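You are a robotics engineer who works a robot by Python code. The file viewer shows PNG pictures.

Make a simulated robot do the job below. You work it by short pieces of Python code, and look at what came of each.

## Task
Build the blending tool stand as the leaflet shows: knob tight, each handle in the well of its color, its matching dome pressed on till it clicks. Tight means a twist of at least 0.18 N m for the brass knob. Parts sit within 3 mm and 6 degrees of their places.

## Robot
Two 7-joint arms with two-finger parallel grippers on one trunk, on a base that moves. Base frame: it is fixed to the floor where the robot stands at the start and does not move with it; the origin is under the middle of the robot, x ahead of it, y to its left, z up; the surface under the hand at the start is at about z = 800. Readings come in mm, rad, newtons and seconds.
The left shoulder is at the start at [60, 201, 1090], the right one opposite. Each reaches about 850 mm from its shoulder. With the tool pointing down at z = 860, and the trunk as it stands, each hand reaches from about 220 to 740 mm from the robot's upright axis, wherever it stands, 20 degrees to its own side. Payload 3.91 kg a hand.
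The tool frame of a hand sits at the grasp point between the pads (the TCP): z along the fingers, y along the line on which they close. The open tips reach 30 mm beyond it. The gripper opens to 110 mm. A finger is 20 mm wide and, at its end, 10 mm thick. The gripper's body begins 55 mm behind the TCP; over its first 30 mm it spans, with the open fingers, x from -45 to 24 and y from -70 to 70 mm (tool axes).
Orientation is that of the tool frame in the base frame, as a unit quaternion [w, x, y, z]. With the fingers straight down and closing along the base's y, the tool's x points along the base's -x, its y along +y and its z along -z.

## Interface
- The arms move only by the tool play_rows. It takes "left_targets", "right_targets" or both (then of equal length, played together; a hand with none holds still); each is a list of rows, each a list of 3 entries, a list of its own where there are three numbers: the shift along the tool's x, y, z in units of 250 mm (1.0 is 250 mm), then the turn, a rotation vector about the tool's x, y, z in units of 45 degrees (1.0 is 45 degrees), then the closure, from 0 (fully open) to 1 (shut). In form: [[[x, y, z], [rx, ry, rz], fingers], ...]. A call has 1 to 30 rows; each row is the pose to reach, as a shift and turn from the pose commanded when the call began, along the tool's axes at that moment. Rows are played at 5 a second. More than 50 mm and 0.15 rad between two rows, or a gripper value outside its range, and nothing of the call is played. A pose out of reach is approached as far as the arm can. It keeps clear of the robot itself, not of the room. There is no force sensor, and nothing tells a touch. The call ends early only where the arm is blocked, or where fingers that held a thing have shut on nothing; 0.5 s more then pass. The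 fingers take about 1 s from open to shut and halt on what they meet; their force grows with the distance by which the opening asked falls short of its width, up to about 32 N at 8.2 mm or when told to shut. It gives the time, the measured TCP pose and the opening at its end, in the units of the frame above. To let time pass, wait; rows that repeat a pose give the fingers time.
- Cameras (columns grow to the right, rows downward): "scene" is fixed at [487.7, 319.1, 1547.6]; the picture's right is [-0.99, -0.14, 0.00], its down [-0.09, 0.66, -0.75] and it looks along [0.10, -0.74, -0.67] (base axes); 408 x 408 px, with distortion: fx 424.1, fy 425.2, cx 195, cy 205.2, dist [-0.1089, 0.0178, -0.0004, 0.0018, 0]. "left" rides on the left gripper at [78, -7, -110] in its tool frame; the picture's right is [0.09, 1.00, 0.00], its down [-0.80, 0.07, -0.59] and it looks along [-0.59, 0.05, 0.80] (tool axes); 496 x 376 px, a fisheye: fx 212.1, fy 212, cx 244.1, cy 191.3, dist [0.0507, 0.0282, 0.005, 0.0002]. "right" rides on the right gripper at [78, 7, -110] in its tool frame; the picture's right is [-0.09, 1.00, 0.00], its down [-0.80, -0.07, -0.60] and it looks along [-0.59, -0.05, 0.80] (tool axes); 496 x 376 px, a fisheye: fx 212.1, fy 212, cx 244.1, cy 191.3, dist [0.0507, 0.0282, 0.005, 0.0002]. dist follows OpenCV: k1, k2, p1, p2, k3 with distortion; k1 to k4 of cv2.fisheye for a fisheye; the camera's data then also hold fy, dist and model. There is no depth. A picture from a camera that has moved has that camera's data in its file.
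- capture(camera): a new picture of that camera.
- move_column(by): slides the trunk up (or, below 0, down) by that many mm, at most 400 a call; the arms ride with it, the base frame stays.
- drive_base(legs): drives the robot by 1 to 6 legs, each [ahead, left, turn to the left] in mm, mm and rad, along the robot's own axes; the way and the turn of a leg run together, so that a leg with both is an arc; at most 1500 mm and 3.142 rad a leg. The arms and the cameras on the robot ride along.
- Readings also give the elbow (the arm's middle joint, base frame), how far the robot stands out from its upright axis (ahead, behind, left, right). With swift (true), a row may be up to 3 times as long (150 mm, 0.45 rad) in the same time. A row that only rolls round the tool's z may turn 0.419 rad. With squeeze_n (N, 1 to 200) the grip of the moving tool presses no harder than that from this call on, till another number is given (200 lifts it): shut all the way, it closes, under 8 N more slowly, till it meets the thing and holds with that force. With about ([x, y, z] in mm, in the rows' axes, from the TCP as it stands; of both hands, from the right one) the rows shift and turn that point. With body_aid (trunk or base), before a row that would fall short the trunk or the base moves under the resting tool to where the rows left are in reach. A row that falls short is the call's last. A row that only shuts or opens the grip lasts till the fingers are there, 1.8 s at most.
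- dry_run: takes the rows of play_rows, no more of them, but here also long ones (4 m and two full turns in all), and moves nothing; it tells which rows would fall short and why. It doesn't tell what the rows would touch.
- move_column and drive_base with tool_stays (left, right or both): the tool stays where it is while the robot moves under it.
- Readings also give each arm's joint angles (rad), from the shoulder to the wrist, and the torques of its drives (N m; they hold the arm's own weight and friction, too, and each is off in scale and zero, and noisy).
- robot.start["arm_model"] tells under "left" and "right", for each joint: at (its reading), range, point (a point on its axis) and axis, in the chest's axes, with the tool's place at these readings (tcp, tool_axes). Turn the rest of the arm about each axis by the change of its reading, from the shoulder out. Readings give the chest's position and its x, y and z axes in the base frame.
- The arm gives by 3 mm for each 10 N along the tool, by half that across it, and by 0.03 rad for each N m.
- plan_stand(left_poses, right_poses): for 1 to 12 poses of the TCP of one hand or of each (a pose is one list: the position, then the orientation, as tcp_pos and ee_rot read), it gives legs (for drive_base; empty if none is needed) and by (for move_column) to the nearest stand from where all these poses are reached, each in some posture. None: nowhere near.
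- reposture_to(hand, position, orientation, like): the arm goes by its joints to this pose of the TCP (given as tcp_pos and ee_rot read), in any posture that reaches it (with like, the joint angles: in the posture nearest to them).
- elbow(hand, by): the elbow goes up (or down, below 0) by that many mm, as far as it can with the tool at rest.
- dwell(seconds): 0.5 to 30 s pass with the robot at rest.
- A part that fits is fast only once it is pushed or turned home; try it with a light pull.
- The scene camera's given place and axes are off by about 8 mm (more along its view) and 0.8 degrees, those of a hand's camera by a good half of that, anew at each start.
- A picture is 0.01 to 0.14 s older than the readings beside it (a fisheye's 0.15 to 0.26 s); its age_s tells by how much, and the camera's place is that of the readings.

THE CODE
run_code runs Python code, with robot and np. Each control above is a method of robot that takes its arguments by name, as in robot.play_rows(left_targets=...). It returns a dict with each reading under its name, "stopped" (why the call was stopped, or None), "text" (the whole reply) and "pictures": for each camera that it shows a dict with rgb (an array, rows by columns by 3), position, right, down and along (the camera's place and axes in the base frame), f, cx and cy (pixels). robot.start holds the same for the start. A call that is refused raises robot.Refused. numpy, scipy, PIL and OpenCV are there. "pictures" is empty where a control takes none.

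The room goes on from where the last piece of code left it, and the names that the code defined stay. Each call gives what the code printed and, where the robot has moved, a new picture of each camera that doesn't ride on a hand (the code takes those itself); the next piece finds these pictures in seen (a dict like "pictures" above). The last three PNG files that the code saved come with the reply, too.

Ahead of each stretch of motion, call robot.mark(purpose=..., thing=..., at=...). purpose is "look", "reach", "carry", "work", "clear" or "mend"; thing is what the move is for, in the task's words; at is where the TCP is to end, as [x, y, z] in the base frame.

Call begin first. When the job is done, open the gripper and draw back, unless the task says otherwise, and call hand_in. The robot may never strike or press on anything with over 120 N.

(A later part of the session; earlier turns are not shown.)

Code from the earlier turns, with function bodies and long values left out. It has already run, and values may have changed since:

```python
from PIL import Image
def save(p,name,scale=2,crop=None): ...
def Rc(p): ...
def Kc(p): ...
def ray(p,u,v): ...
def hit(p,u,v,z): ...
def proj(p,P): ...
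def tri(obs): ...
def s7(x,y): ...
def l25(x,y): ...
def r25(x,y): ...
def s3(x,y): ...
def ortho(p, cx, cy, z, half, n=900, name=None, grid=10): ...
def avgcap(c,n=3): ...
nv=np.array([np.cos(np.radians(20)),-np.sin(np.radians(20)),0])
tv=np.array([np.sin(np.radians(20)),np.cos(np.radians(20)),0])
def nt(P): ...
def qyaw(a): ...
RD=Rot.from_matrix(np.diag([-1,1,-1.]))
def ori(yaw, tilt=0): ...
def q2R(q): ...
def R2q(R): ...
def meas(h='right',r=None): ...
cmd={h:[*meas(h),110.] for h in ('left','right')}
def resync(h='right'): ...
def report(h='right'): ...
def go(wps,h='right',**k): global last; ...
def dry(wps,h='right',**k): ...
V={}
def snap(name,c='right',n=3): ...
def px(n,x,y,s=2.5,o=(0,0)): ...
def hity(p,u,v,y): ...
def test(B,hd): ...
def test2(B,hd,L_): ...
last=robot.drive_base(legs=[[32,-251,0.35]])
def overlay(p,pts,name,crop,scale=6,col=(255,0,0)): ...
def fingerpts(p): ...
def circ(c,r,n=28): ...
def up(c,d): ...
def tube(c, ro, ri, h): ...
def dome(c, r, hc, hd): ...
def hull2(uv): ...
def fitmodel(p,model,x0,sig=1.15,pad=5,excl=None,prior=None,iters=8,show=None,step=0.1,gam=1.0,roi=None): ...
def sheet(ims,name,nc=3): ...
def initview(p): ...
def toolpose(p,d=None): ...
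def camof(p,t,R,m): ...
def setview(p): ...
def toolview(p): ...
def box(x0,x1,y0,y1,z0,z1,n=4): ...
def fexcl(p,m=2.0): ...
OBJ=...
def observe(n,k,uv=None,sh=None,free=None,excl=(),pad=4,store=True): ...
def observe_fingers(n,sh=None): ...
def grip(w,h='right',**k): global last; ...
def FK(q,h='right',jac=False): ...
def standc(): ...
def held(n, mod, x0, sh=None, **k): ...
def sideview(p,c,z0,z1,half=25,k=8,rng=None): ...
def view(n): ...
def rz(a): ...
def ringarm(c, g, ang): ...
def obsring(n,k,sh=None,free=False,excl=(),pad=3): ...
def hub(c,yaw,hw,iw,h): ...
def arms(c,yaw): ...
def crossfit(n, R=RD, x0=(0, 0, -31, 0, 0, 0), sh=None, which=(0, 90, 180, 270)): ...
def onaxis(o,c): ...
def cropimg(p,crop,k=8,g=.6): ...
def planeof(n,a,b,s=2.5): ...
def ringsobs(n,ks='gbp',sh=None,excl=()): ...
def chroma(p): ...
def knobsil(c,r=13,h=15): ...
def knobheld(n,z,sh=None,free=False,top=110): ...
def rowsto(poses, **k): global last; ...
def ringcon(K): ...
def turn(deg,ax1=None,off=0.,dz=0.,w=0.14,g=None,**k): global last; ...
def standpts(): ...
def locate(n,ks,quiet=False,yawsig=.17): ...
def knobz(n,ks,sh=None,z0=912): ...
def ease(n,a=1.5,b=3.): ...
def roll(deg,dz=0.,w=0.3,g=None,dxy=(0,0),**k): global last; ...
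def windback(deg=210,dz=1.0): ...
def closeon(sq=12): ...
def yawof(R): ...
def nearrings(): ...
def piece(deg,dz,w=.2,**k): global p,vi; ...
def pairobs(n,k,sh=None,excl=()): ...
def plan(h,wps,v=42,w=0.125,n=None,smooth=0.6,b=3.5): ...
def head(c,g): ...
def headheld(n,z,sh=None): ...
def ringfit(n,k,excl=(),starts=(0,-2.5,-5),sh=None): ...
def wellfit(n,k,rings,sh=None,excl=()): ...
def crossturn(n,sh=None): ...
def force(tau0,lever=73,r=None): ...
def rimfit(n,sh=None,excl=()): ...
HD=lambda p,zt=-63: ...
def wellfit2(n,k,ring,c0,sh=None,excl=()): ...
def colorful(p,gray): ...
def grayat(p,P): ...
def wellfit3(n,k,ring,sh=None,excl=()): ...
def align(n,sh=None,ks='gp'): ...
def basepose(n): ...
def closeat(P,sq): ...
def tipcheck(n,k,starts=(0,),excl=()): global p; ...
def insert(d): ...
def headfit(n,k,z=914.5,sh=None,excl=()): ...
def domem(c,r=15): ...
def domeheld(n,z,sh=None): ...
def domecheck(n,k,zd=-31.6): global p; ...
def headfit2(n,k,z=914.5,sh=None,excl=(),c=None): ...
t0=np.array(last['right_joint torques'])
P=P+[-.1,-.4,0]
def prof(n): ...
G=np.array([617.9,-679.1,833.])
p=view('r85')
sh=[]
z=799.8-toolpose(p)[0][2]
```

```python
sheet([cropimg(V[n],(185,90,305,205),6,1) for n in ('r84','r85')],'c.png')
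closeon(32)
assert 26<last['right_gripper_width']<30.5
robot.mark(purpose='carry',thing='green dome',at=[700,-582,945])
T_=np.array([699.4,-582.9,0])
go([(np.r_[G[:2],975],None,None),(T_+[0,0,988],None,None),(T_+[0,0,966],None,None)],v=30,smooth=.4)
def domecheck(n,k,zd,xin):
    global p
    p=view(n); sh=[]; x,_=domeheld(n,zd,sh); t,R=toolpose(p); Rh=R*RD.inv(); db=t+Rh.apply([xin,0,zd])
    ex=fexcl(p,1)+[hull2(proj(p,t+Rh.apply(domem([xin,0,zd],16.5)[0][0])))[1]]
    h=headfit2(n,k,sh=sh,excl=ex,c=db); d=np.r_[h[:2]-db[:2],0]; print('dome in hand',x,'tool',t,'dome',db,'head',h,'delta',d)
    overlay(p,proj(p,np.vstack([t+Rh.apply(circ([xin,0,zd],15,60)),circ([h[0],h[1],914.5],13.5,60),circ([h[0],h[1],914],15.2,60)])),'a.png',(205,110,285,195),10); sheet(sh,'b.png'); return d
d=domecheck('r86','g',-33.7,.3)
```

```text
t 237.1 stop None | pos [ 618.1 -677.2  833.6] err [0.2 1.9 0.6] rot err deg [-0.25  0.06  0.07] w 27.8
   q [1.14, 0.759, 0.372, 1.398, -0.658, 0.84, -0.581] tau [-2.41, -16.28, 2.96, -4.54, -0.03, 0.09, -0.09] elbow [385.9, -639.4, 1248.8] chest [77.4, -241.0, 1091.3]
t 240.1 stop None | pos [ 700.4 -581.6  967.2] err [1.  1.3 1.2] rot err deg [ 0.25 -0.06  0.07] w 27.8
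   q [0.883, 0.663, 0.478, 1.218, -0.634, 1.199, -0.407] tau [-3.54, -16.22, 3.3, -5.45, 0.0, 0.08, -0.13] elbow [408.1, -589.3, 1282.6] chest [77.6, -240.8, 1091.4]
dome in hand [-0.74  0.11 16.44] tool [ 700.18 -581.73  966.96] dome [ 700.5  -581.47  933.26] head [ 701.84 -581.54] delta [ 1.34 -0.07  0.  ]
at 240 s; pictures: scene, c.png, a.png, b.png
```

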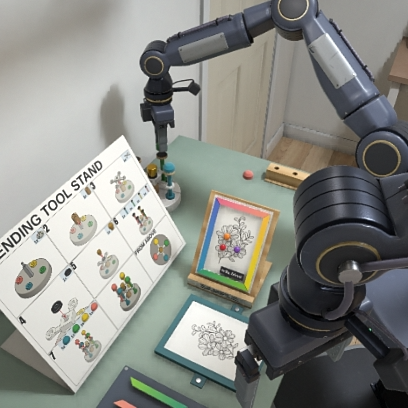

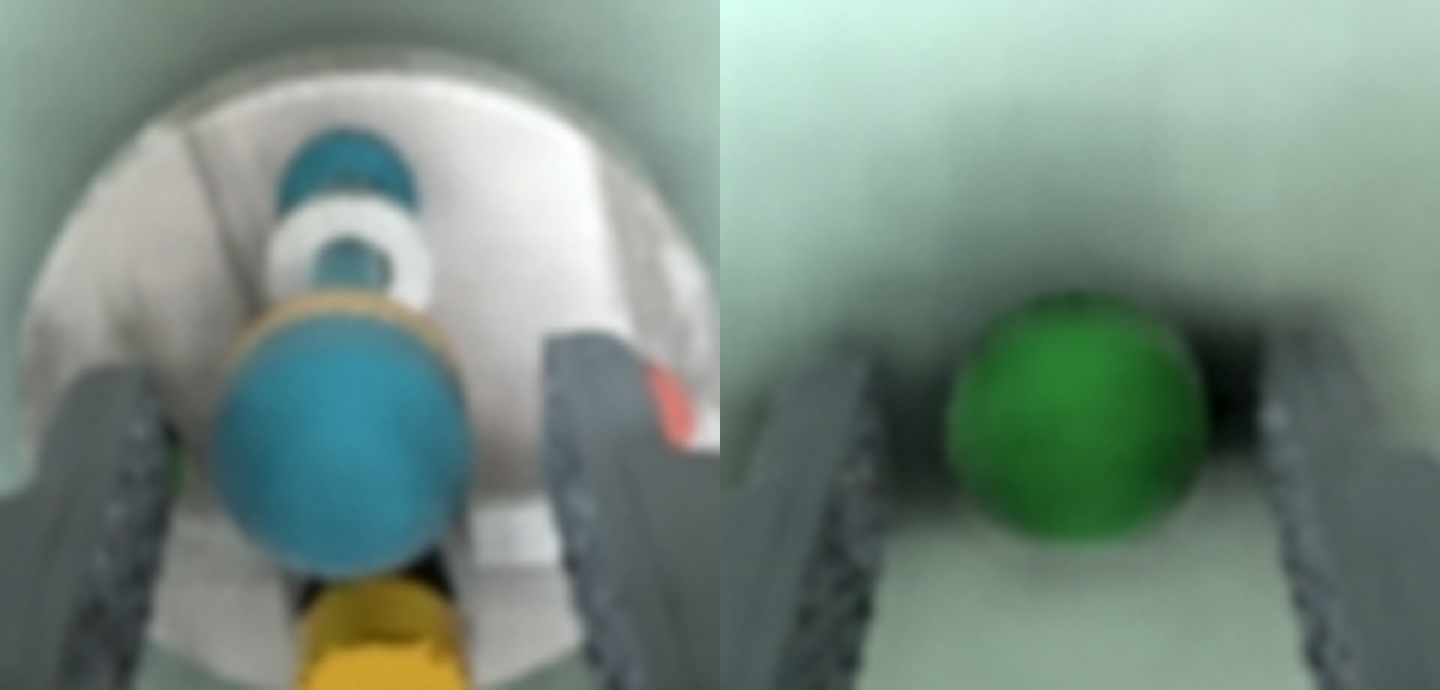

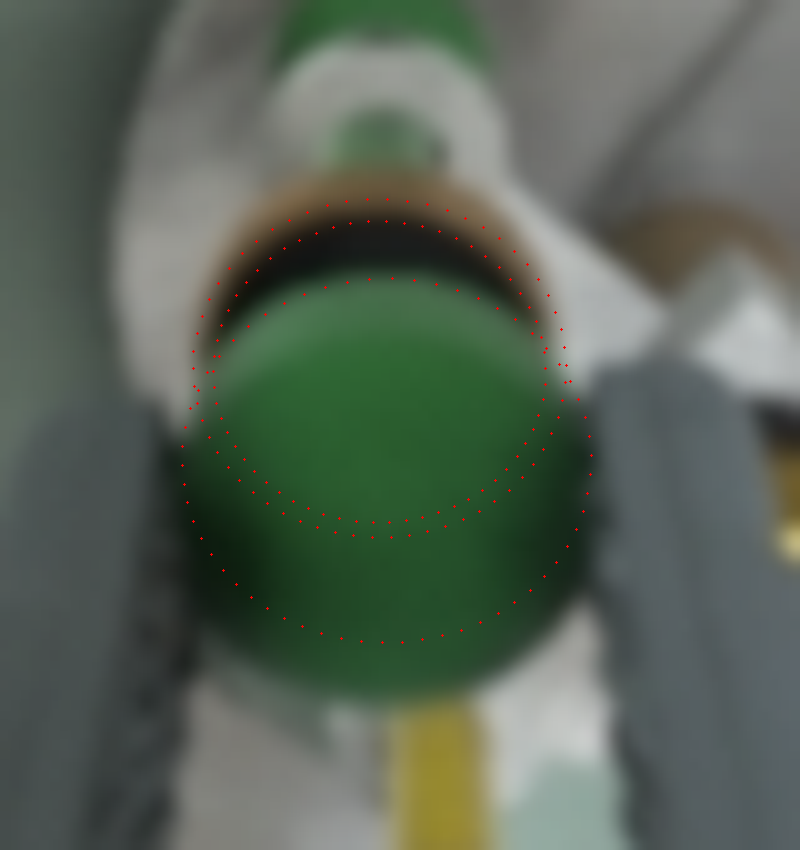

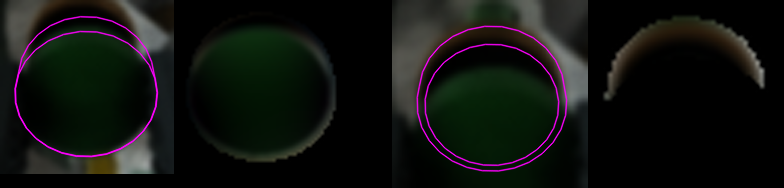

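```python
def rimrow(n,v0=126):
    im=255*(V[n]['rgb']/255)**2.2; return im[v0:v0+20,240:247].mean(1)
def press(name,d,zc,n1,n2):
    global P,p
    P=cmd['right'][0]+d; t0=np.array(last['right_joint torques'])
    robot.mark(purpose='work',thing=name,at=[float(P[0]),float(P[1]),zc])
    go([(P+[0,0,-7],None,None),(np.r_[P[:2],zc-8],None,None)],v=5,smooth=.2)
    print('F',force(t0,32)); p=view(n1); print(p['tpic']); a=snap('s'+n1,'scene')
    go([(np.r_[P[:2],zc+4],None,None)],v=5)
    print('F',force(t0,32)); p=view(n2); print(p['tpic']); b=snap('s'+n2,'scene')
    sheet([cropimg(V[n],(205,100,285,195),8,1) for n in (n1,n2)],'a.png'); sheet([cropimg(q,(130,140,185,205),12,1) for q in (a,b)],'b.png')
press('green dome',np.array([.36,-.53,0]),946,'r87','r88')
```

```text
t 242.0 stop None | pos [ 702.2 -580.3  946.6] err [2.44 3.13 8.6 ] rot err deg [-0.4  -0.32  0.18] w 27.8
   q [0.876, 0.693, 0.457, 1.232, -0.653, 1.15, -0.391] tau [-1.02, -9.27, 0.81, -1.51, -0.12, -0.2, -0.09] elbow [413.7, -592.1, 1274.5] chest [75.3, -239.4, 1090.5]
F [  1.1   -0.5  -16.09]
[ 700.1  -579.34  947.26]
t 243.3 stop None | pos [ 700.3 -581.7  951.7] err [0.54 1.73 1.7 ] rot err deg [ 0.02 -0.11  0.07] w 27.8
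   q [0.88, 0.682, 0.459, 1.236, -0.642, 1.157, -0.398] tau [-3.36, -17.16, 3.17, -5.48, -0.2, 0.33, -0.13] elbow [410.2, -592.0, 1280.9] chest [76.0, -240.1, 1091.4]
F [-1.03 -0.8   1.69]
[ 698.4  -581.78  950.55]
at 243 s; pictures: scene, a.png, b.png
```

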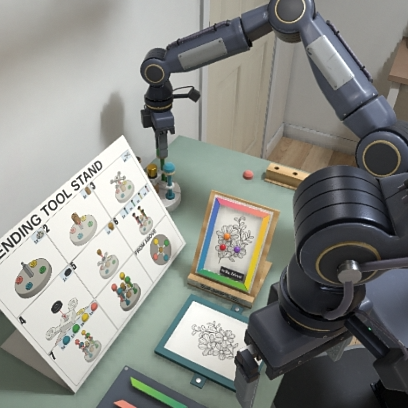

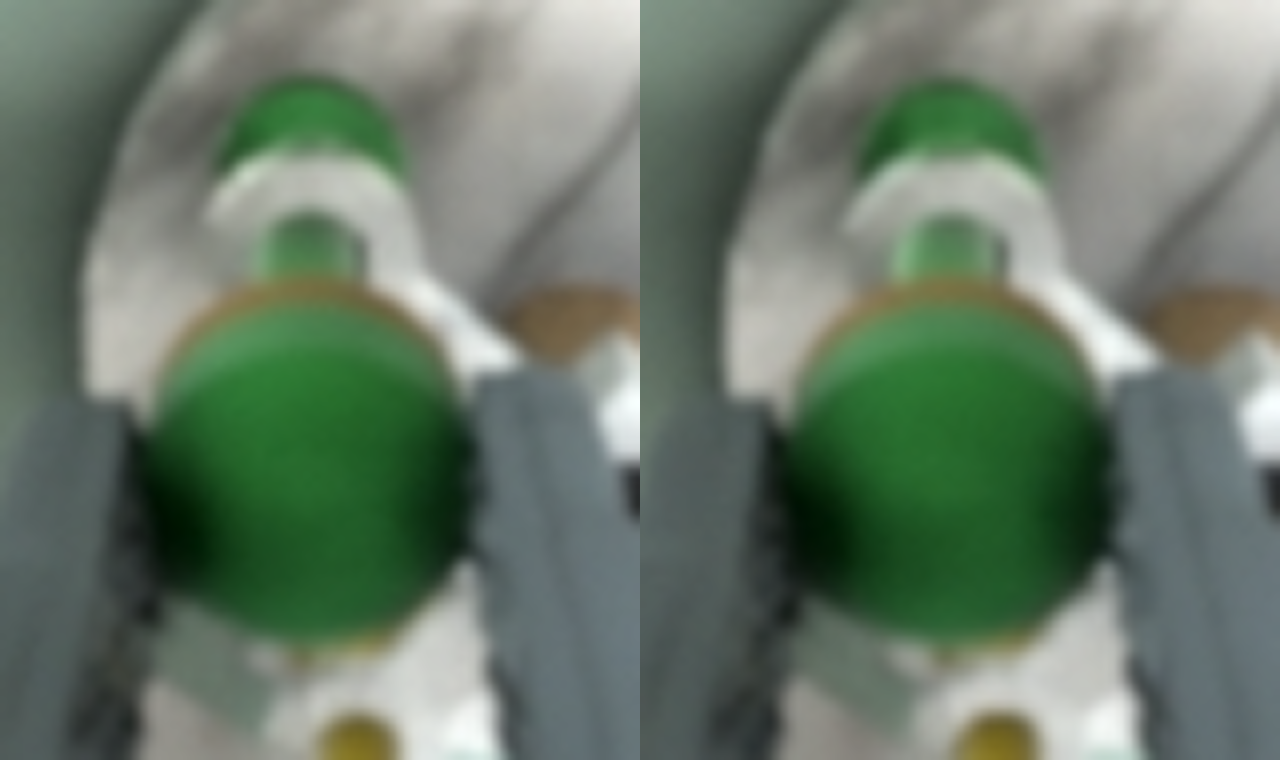

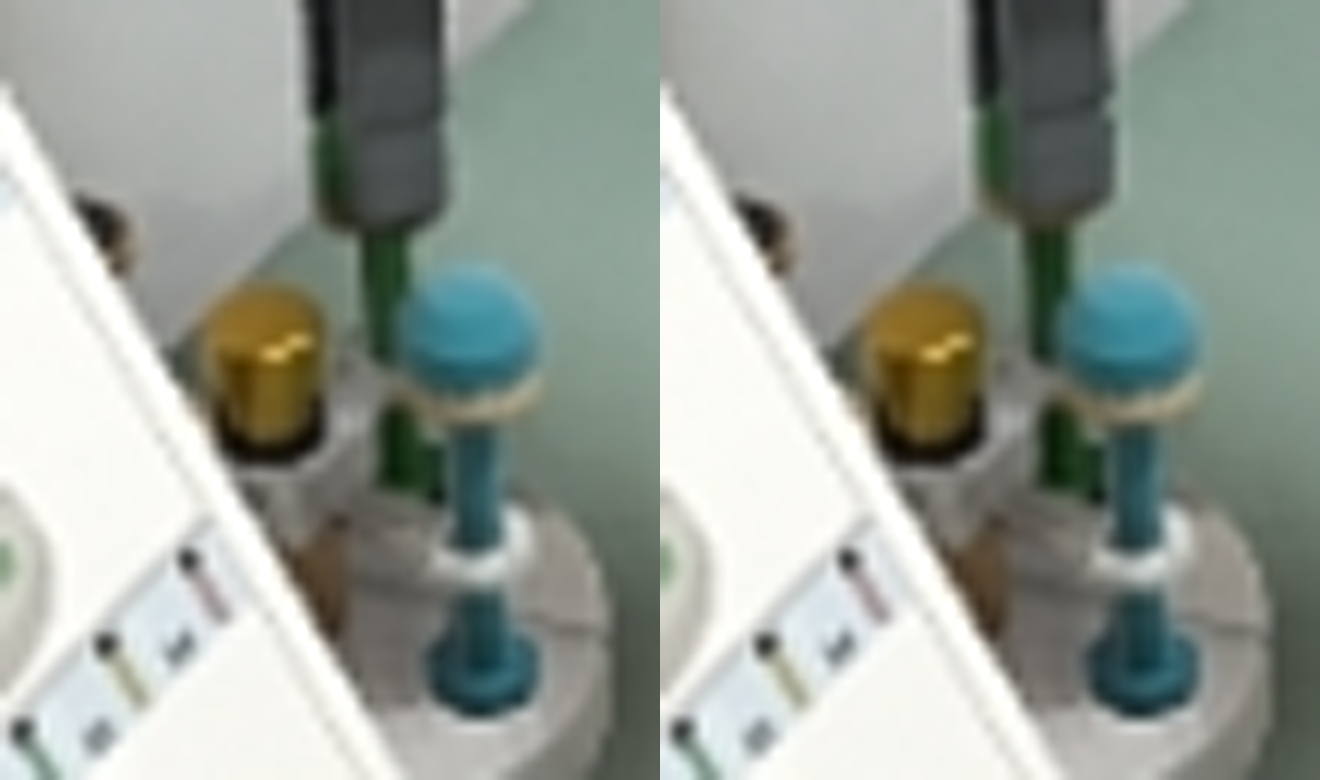

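```python
import inspect
s=snap('s89','scene'); save(s,'a.png',2.5)
print({k:np.round(v[0],1) for k,v in OBJ.items()})
```

```text
{'sleeve': array([ 566.7, -559. ,  835.9]), 'knob': array([ 556.9, -641.6,  825.6]), 'washer': array([ 578.9, -774.5,  805.1]), 'gdome': array([ 618.5, -678.2,  799.7]), 'bdome': array([ 602.7, -488.5,  799.7]), 'pdome': array([ 470.4, -670. ,  799.7]), 'ydome': array([ 365.8, -209.7,  799.7]), 'gwell': array([ 700.2, -581.2,  833.4]), 'ywell': array([ 763.6, -549.8,  833.4]), 'pwell': array([ 732.2, -486.4,  833.4]), 'bwell': array([ 668.8, -517.8,  833.4]), 'c1': array([ 350.4, -497.4,  804.8]), 'c2': array([ 386.9, -436.7,  804.8]), 'c3': array([ 447.5, -473.4,  804.8]), 'c4': array([ 411.2, -533.9,  804.8]), 'gh': array([ 390.9, -670.2,  891.4]), 'ph': array([ 340.7, -654.3,  891.4]), 'bh': array([ 289.8, -636.9,  891.4]), 'yh': array([ 238.5, -618.7,  891.5]), 'yring': array([ 763.2, -550.1,  867.6]), 'pring': array([ 732.2, -486.6,  867.6]), 'bring': array([ 668.7, -517.6,  867.6]), 'gring': array([ 699.7, -581.1,  867.6])}
at 243 s; pictures: a.png
```

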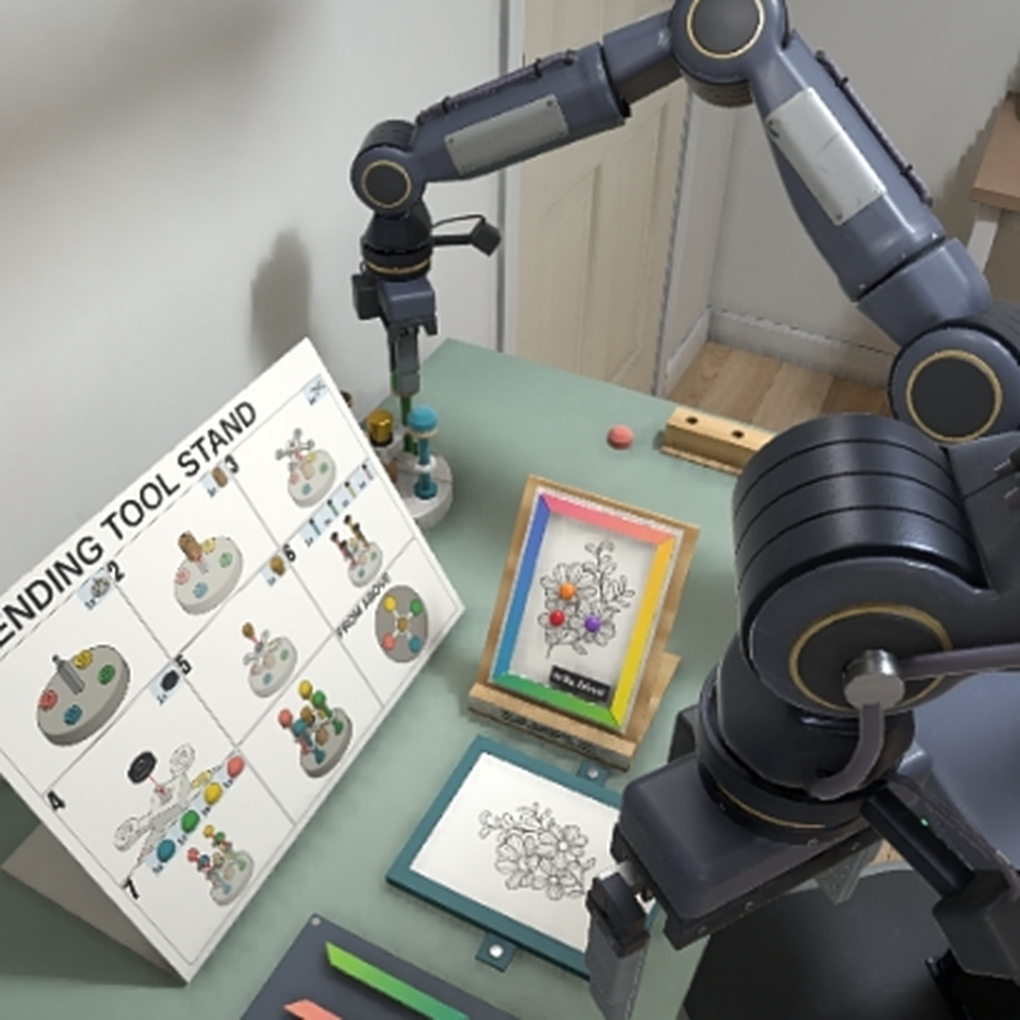

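```python
robot.mark(purpose='clear',thing='green dome',at=[float(P[0]),float(P[1]),1000.])
ty=cmd['right'][1].apply([0,1,0])
go([(np.r_[P[:2],945.8]+0.3*ty,None,None)],n=2,b=1)
grip(44)
p=view('r89'); save(p,'a.png',4,(150,60,340,260))
for yw in (-20,-40,-55):
    dry([(np.r_[P[:2],1005],None,None),([600,-480,1060],ori((25+yw)/2+10),None),([365.4,-210.5,1060],ori(yw),None),([365.4,-210.5,832],ori(yw),None)],v=46,smooth=.4)
```

```text
t 244.0 stop None | pos [ 700.  -581.1  947.6] err [0.37 2.06 1.8 ] rot err deg [0.   0.   0.07] w 27.8
   q [0.876, 0.688, 0.456, 1.234, -0.646, 1.154, -0.394] tau [-3.78, -15.18, 2.64, -4.98, -0.16, 0.14, -0.05] elbow [413.2, -590.5, 1279.8] chest [75.8, -240.1, 1091.6]
t 244.9 stop None | pos [ 700.  -580.3  945.9] err [0.37 2.86 0.1 ] rot err deg [-0.14  0.09 -0.04] w 44.1
   q [0.878, 0.691, 0.456, 1.232, -0.648, 1.154, -0.396] tau [-4.23, -16.66, 3.43, -4.91, -0.06, -0.03, -0.05] elbow [413.8, -593.3, 1278.7] chest [75.9, -240.2, 1091.5]
21 every row is in reach
21 every row is in reach
21 every row is in reach
at 245 s; pictures: scene, a.png
```

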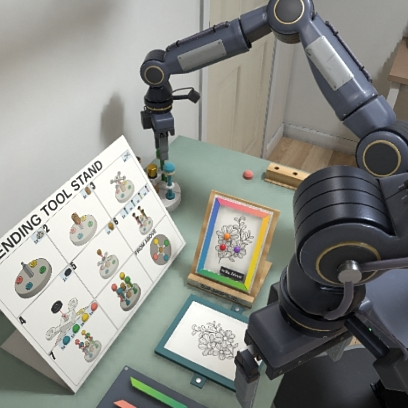

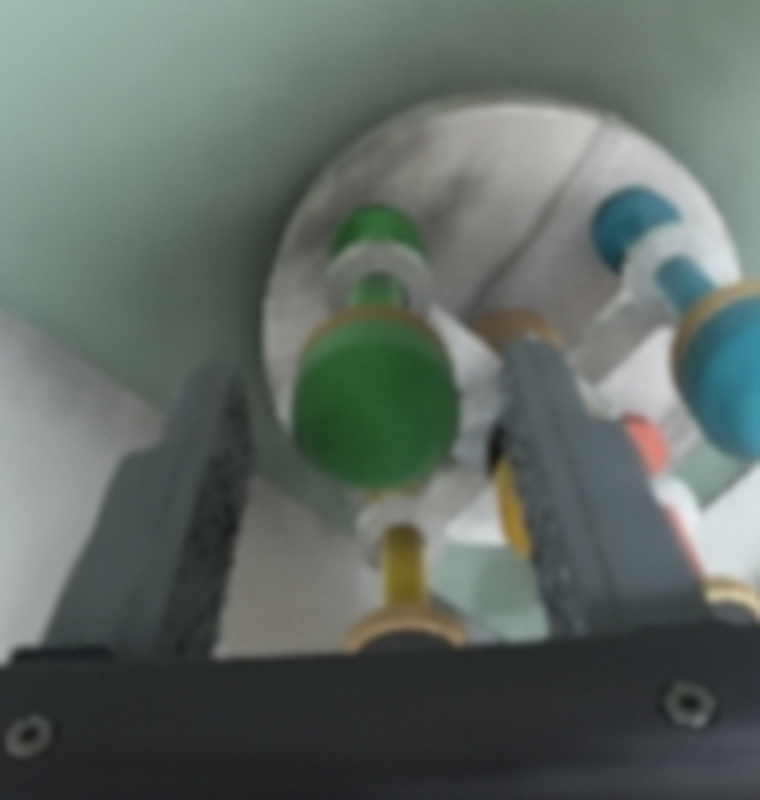

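```python
robot.mark(purpose='reach',thing='yellow dome',at=[365.4,-210.5,832.5])
go([(np.r_[cmd['right'][0][:2],1000],None,None),([610,-485,1055],ori(0),None),([385,-233,1055],ori(-47),None),([365.4,-210.5,1005],ori(-50),None),([365.4,-210.5,880],None,None)],v=46,smooth=.4)
p=view('r90'); t,R=toolpose(p); print(t)
overlay(p,proj(p,circ([365.8,-209.7,799.8],15,60)),'a.png',(0,0,496,376),2)
sh=[]; z=799.8-t[2]; print(z,domeheld('r90',z,sh)); sheet(sh,'b.png')
```

```text
t 249.7 stop None | pos [ 365.7 -208.8  879.7] err [ 0.3  1.7 -0.3] rot err deg [-0.26 -0.01  0.1 ] w 44.1
   q [-0.162, 0.737, 0.379, 2.33, -1.145, 0.627, 2.803] tau [-3.1, -9.83, 2.58, -1.8, -0.08, -0.06, -0.1] elbow [429.5, -381.1, 1336.6] chest [76.2, -239.3, 1090.4]
[ 365.06 -209.65  879.73]
-79.9306165749648 (array([ 2.31,  0.4 , 13.85]), np.float64(6.195286755908163))
at 250 s; pictures: scene, a.png, b.png
```

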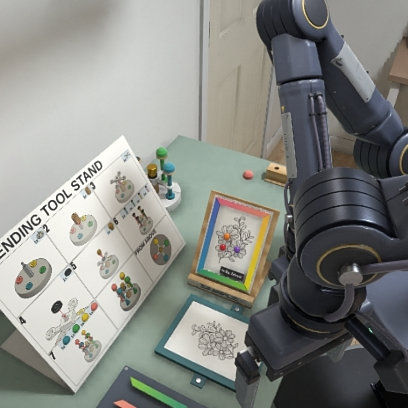

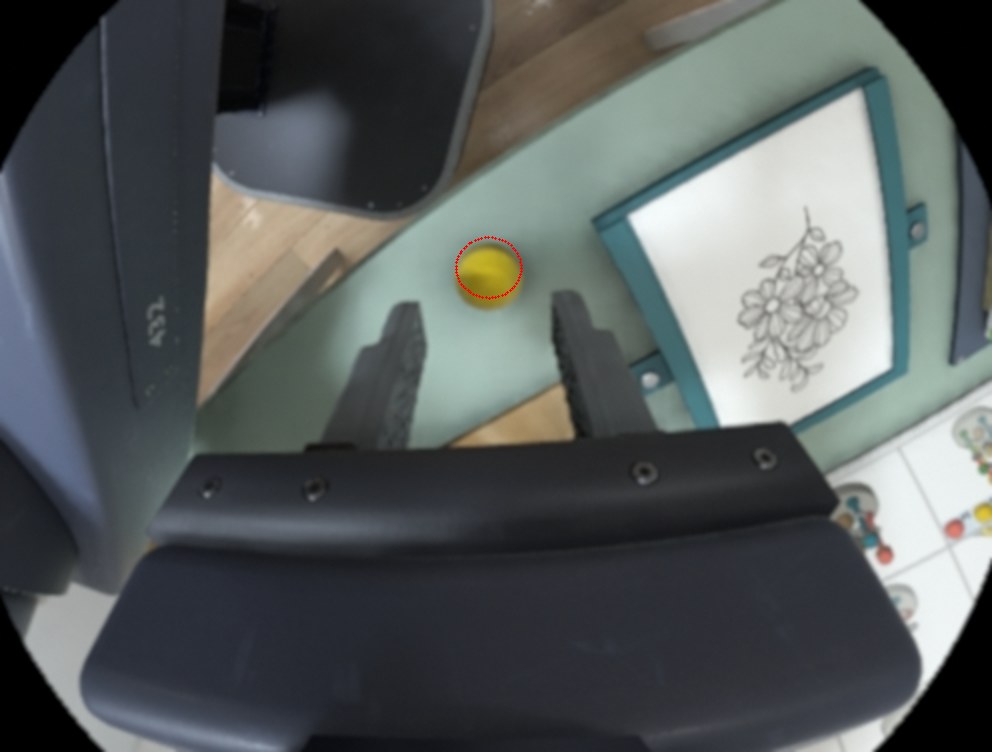

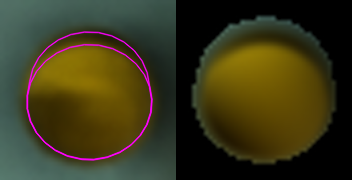

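```python
Rh=R*RD.inv()
ims=[]
for x0,y0 in ((0.5,0.4),(1.5,0.4),(2.3,.4)):
    pts=proj(p,t+Rh.apply(domem([x0,y0,z],15)[0][0]))
    from scipy.spatial import ConvexHull
    hh=pts[ConvexHull(pts).vertices]
    overlay(p,hh,'t.png',(220,110,270,162),9); ims.append(Image.open('t.png').copy())
sheet(ims,'a.png')
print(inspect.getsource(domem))
```

```text
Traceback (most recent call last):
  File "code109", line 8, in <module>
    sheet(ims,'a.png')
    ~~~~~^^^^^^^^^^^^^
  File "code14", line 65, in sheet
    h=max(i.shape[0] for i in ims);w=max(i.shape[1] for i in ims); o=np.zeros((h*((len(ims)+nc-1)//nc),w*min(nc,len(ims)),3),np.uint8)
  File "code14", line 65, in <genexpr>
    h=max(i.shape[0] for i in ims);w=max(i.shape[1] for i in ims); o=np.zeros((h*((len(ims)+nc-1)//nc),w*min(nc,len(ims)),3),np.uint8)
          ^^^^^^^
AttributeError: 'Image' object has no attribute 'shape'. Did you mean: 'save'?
at 250 s; pictures: t.png
```

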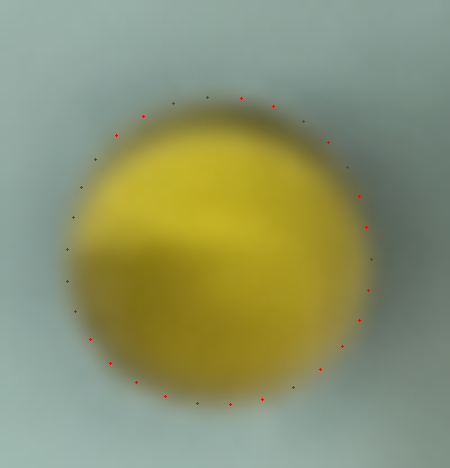

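```python
G=cmd['right'][0]+Rh.apply([2.2,0.3,0]); G[2]=832.7; print(G)
robot.mark(purpose='reach',thing='yellow dome',at=G.tolist())
go([(np.r_[G[:2],858],None,None),(G,None,None)],v=22,smooth=.3)
p=view('r91'); t,R=toolpose(p); print(t)
sh=[]; z=799.8-t[2]; x,e=domeheld('r91',z,sh); print(z,x,e); sheet(sh,'b.png')
Rh=R*RD.inv(); pts=proj(p,t+Rh.apply(domem([0,0,z],15)[0][0])); overlay(p,pts[ConvexHull(pts).vertices],'a.png',(195,115,295,205),8)
```

```text
[ 367.04 -211.99  832.7 ]
t 250.9 stop None | pos [ 366.2 -210.5  832.3] err [-0.84  1.49 -0.4 ] rot err deg [-0.31  0.15  0.1 ] w 44.1
   q [-0.202, 0.887, 0.25, 2.314, -1.4, 0.527, 3.007] tau [-3.52, -10.7, 2.46, -1.12, -0.06, -0.03, -0.06] elbow [448.8, -343.6, 1310.9] chest [76.3, -239.1, 1090.0]
[ 365.81 -211.16  832.62]
-32.81762254347723 [-1.5   0.78 14.35] 5.48424590770303
at 251 s; pictures: scene, b.png, a.png
```

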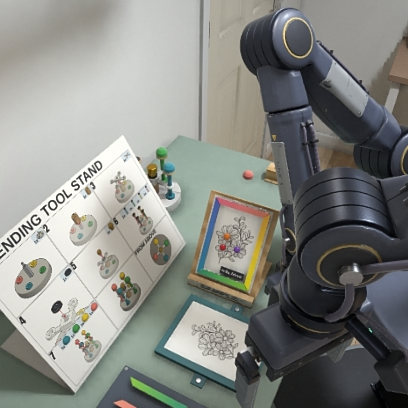

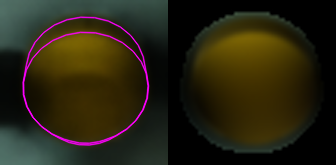

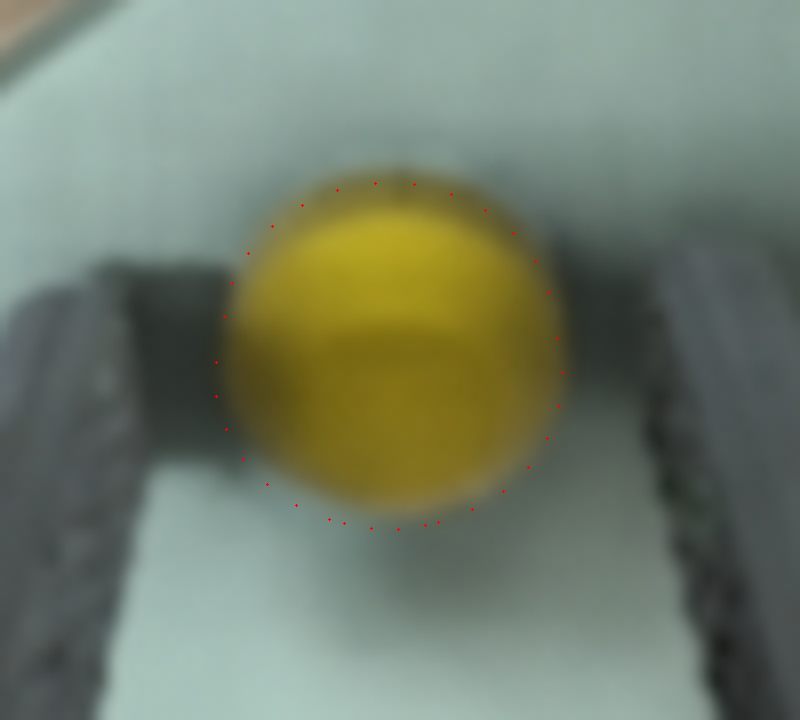

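```python
zd=z
closeon(32)
p=view('r92'); t,R=toolpose(p); print(t)
sh=[]; x,e=domeheld('r92',zd,sh); print(zd,x,e); sheet(sh,'b.png')
Rh=R*RD.inv(); pts=proj(p,t+Rh.apply(domem([-1.4,0,zd],15)[0][0])); overlay(p,pts[ConvexHull(pts).vertices],'a.png',(195,115,295,205),8)
Ty=np.array([763.9,-550.7,966.])+1.4*np.r_[nv[:2],0]
print(Ty,nv,tv)
dry([(np.r_[G[:2],1005],None,None),([387,-234,1055],ori(-48),None),([560,-420,1055],ori(-33),None),(np.r_[Ty[:2]-25*nv[:2],1010],ori(-20),None),(np.r_[Ty[:2],992],None,None),(Ty,None,None)],v=44,smooth=.4)
```

```text
t 252.2 stop None | pos [ 366.7 -210.   832.1] err [-0.34  1.99 -0.6 ] rot err deg [-0.31  0.15 -0.05] w 27.7
   q [-0.201, 0.888, 0.251, 2.309, -1.395, 0.529, 3.0] tau [-3.64, -10.36, 2.41, -0.88, -0.06, -0.01, -0.06] elbow [451.7, -341.8, 1308.5] chest [76.2, -239.2, 1090.0]
[ 367.04 -211.11  832.29]
-32.81762254347723 [-0.28  0.08 13.46] 3.2029677340853233
[ 765.22 -551.18  966.  ] [ 0.94 -0.34  0.  ] [0.34 0.94 0.  ]
21 every row is in reach
at 252 s; pictures: scene, b.png, a.png
```

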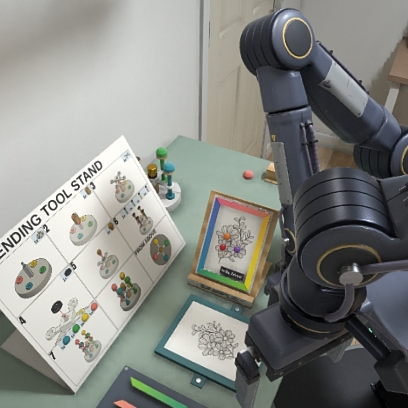

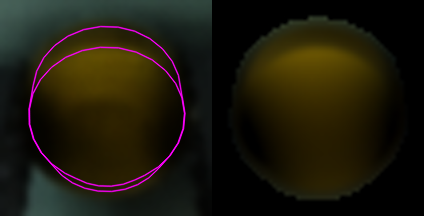

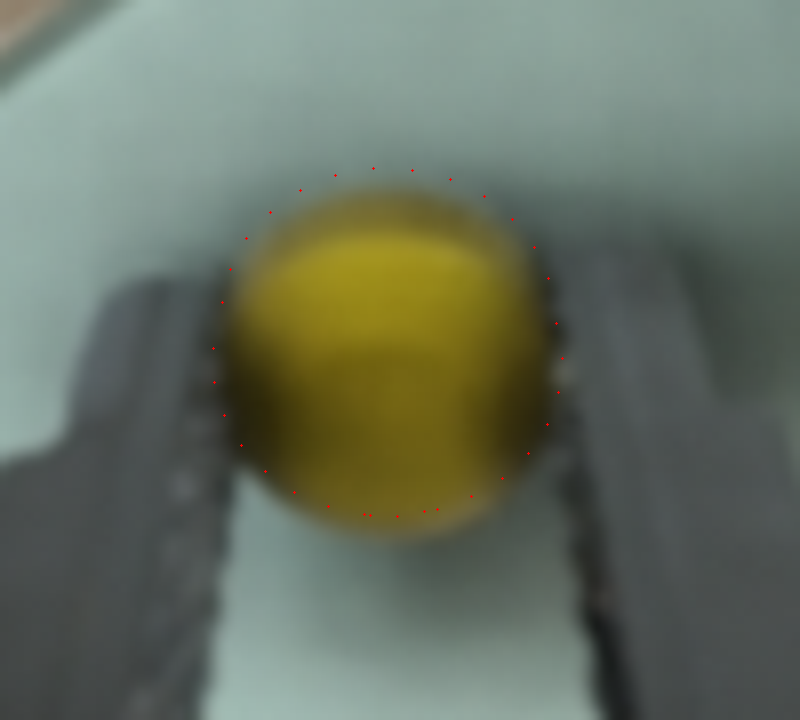

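```python
zd=-32.5; xin=0.6
Ty=np.array([763.9,-550.7,966.])-xin*nv
robot.mark(purpose='carry',thing='yellow dome',at=[float(Ty[0]),float(Ty[1]),946.])
go([(np.r_[G[:2],1005],None,None),([387,-234,1055],ori(-48),None),([590,-465,1055],ori(-28),None),(np.r_[Ty[:2]-22*nv[:2],1012],ori(-20),None),(np.r_[Ty[:2],992],None,None),(Ty,None,None)],v=44,smooth=.35,b=5)
d=domecheck('r93','y',zd,xin); save(p,'c.png',2)
```

```text
t 257.8 stop None | pos [ 764.3 -549.   966.5] err [0.96 1.49 0.5 ] rot err deg [ 0.13  0.09 -0.04] w 27.7
   q [0.691, 0.833, 0.386, 0.908, -0.616, 1.321, 0.377] tau [-4.84, -17.7, 2.82, -5.42, 0.1, -0.02, -0.13] elbow [461.4, -558.7, 1249.6] chest [76.4, -239.7, 1090.5]
dome in hand [ 0.74  0.13 14.93] tool [ 763.54 -549.12  965.86] dome [ 764.09 -549.27  933.36] head [ 763.41 -550.06] delta [-0.69 -0.79  0.  ]
at 258 s; pictures: scene, a.png, b.png, c.png
```

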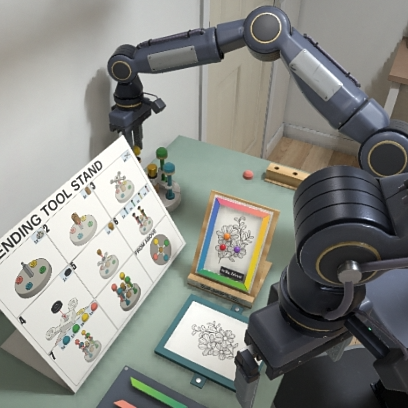

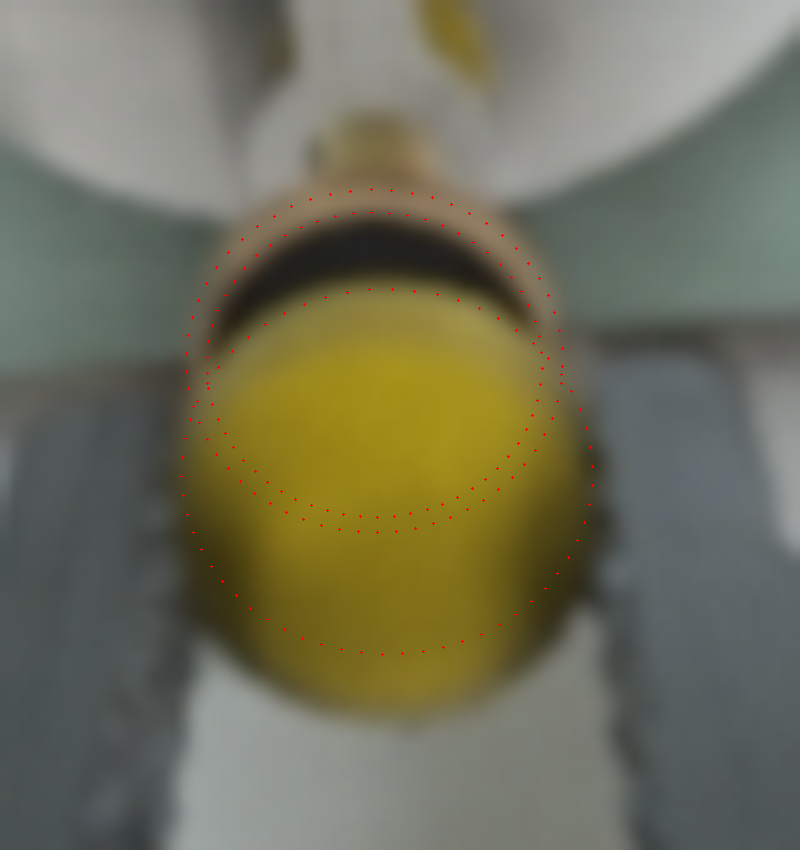

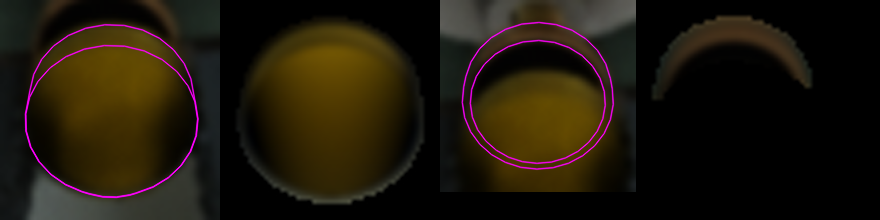

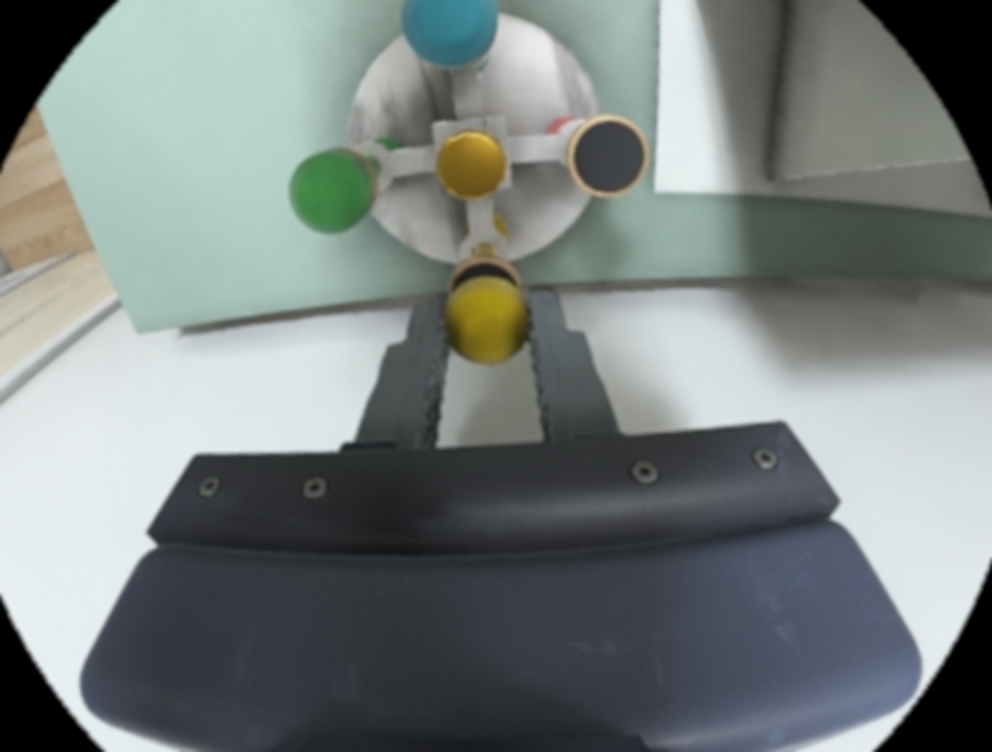

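```python
press('yellow dome',np.array([-0.55,-0.75,0]),945.2,'r94','r95')
```

```text
t 259.7 stop None | pos [ 763.9 -549.5  946.4] err [1.11 1.74 9.2 ] rot err deg [-0.04 -0.23 -0.17] w 27.7
   q [0.698, 0.86, 0.372, 0.922, -0.621, 1.272, 0.38] tau [-3.53, -9.92, 1.2, -1.92, 0.28, -0.24, -0.13] elbow [464.0, -558.5, 1244.6] chest [76.4, -240.1, 1092.0]
F [  0.96   0.85 -14.14]
[ 763.57 -550.88  945.43]
t 261.0 stop None | pos [ 762.9 -549.3  949.7] err [0.11 1.94 0.5 ] rot err deg [-0.13 -0.09 -0.04] w 27.7
   q [0.696, 0.85, 0.372, 0.927, -0.616, 1.281, 0.379] tau [-5.84, -18.07, 3.23, -5.4, 0.16, 0.18, -0.06] elbow [462.5, -557.9, 1244.4] chest [76.5, -239.1, 1091.4]
F [-0.79  0.49  1.65]
[ 761.65 -551.29  948.9 ]
at 261 s; pictures: scene, a.png, b.png
```

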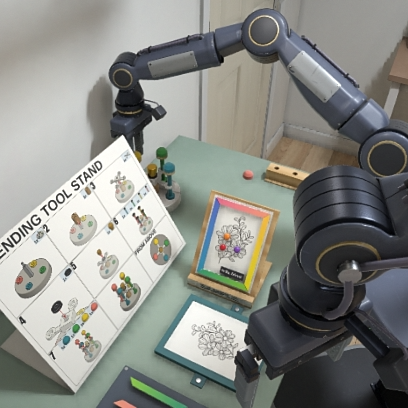

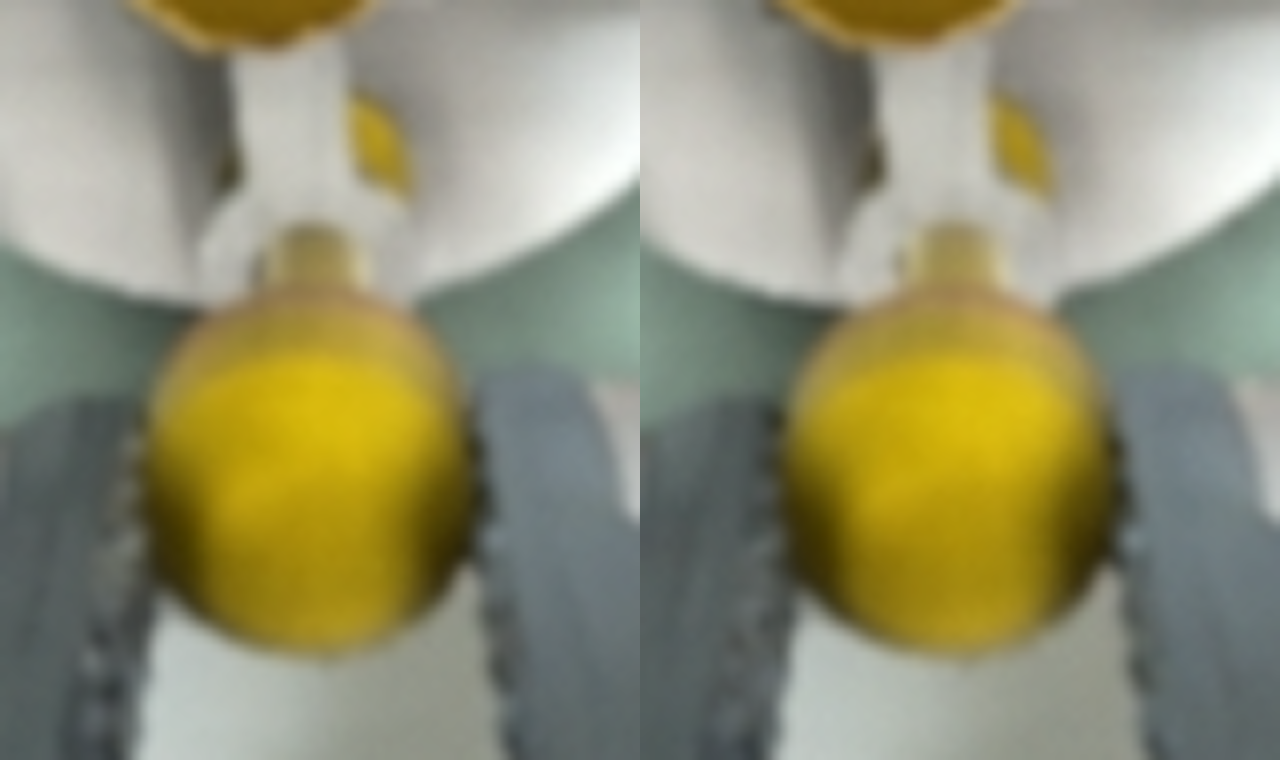

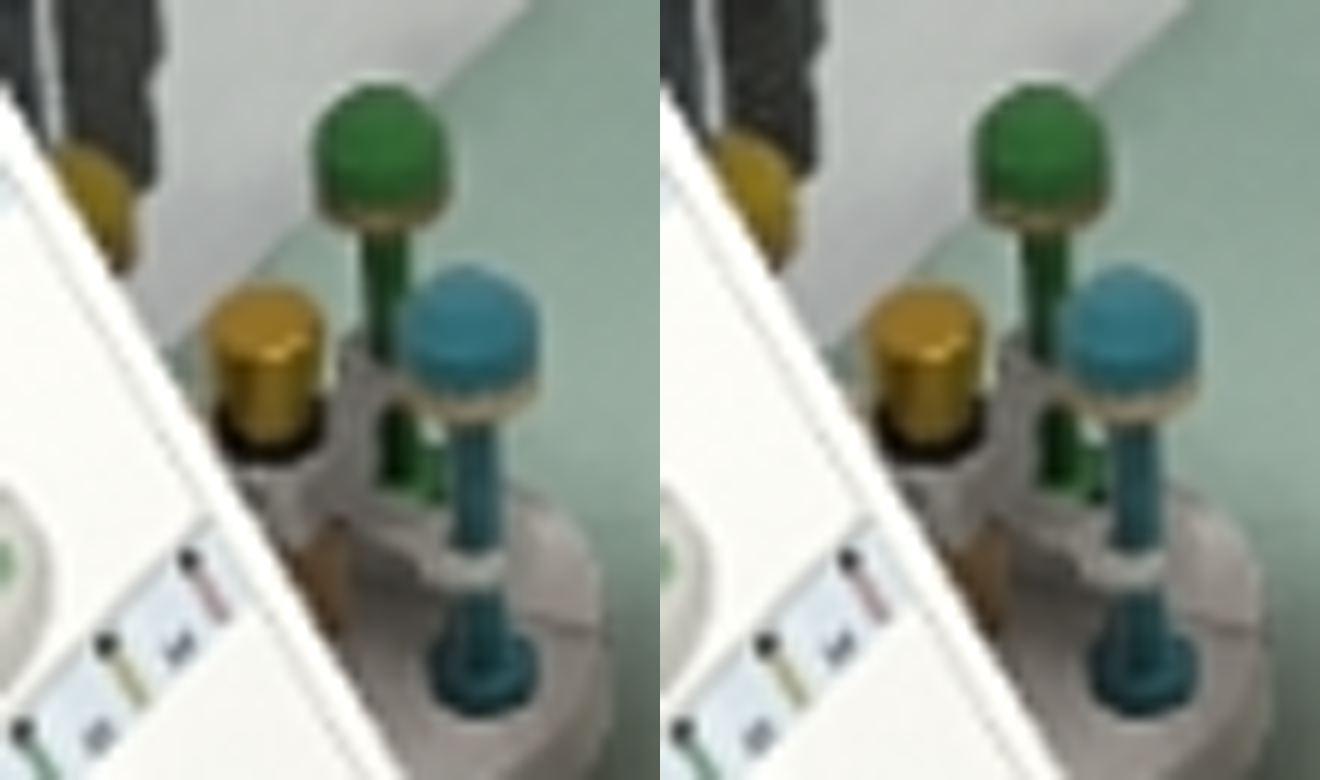

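```python
A=np.asarray(V['sr94']['rgb'],float); B=np.asarray(V['sr95']['rgb'],float)
B2=np.asarray(snap('sr95b','scene',8)['rgb'],float)
np.set_printoptions(linewidth=200)
for c in (138,139,140):
    print('col',c)
    for r in range(150,166): print(r,A[r,c].round(0),B[r,c].round(0),B2[r,c].round(0))
def big(I,box=(130,146,148,168),s=30):
    return np.asarray(Image.fromarray(np.clip(I,0,255).astype(np.uint8)).crop(box).resize(((box[2]-box[0])*s,(box[3]-box[1])*s),Image.BICUBIC))
sheet([big(A*1.4),big(B2*1.4),big(128+3*(B2-A))],'a.png')
```

```text
col 138
150 [55. 56. 50.] [42. 40. 28.] [43. 40. 28.]
151 [52. 50. 39.] [77. 69. 42.] [75. 68. 41.]
152 [73. 67. 44.] [126. 113.  66.] [127. 114.  66.]
153 [109.  98.  56.] [133. 116.  49.] [133. 116.  49.]
154 [123. 108.  50.] [134. 114.  35.] [134. 114.  34.]
155 [122. 105.  35.] [138. 117.  32.] [136. 116.  31.]
156 [121. 103.  30.] [133. 113.  30.] [134. 113.  30.]
157 [120. 103.  33.] [125. 106.  32.] [125. 106.  33.]
158 [108.  93.  34.] [110.  93.  32.] [109.  93.  32.]
159 [94. 82. 36.] [103.  89.  43.] [103.  89.  43.]
160 [107.  96.  66.] [115. 104.  73.] [115. 104.  73.]
161 [193. 186. 167.] [193. 186. 169.] [194. 187. 169.]
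162 [249. 245. 233.] [247. 243. 234.] [248. 244. 233.]
163 [255. 255. 252.] [255. 255. 255.] [255. 255. 254.]
164 [255. 255. 252.] [255. 255. 253.] [255. 255. 252.]
165 [255. 254. 249.] [255. 254. 249.] [254. 254. 249.]
col 139
150 [53. 54. 49.] [46. 45. 37.] [46. 45. 37.]
151 [54. 54. 46.] [50. 46. 28.] [51. 46. 28.]
152 [55. 52. 37.] [97. 88. 53.] [98. 88. 54.]
153 [79. 72. 44.] [134. 120.  67.] [134. 119.  67.]
154 [113. 102.  57.] [139. 121.  54.] [139. 121.  54.]
155 [122. 108.  51.] [138. 119.  45.] [137. 119.  45.]
156 [121. 105.  41.] [133. 115.  40.] [132. 114.  40.]
157 [118. 102.  39.] [122. 105.  36.] [122. 105.  35.]
158 [109.  94.  37.] [116.  99.  38.] [116.  99.  38.]
159 [97. 83. 35.] [107.  91.  42.] [107.  92.  42.]
160 [89. 76. 39.] [96. 82. 47.] [96. 82. 47.]
161 [95. 84. 60.] [91. 81. 60.] [92. 82. 61.]
162 [99. 92. 78.] [111. 106.  95.] [112. 106.  95.]
163 [202. 199. 192.] [218. 217. 211.] [218. 217. 211.]
164 [251. 249. 244.] [249. 249. 245.] [249. 249. 245.]
165 [255. 255. 253.] [255. 255. 253.] [255. 255. 253.]
col 140
150 [53. 55. 50.] [42. 43. 37.] [42. 43. 38.]
151 [51. 53. 47.] [39. 37. 27.] [38. 37. 27.]
152 [48. 49. 39.] [56. 50. 31.] [55. 51. 30.]
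153 [54. 52. 36.] [96. 87. 53.] [97. 89. 54.]
154 [83. 77. 49.] [118. 105.  59.] [117. 106.  59.]
155 [104.  95.  57.] [127. 114.  61.] [127. 114.  61.]
156 [111. 101.  57.] [132. 119.  65.] [132. 119.  65.]
157 [116. 105.  61.] [116. 103.  52.] [116. 103.  52.]
158 [111. 100.  59.] [114. 101.  54.] [114. 101.  55.]
159 [104.  93.  55.] [112.  98.  59.] [111.  98.  59.]
160 [95. 84. 53.] [105.  93.  65.] [105.  93.  65.]
161 [87. 78. 56.] [115. 107.  90.] [116. 107.  90.]
162 [101.  95.  83.] [152. 148. 140.] [152. 148. 140.]
163 [160. 157. 151.] [173. 172. 168.] [173. 173. 169.]
164 [199. 198. 195.] [198. 198. 195.] [198. 199. 195.]
165 [232. 232. 229.] [229. 230. 227.] [229. 230. 226.]
at 261 s; pictures: a.png
```

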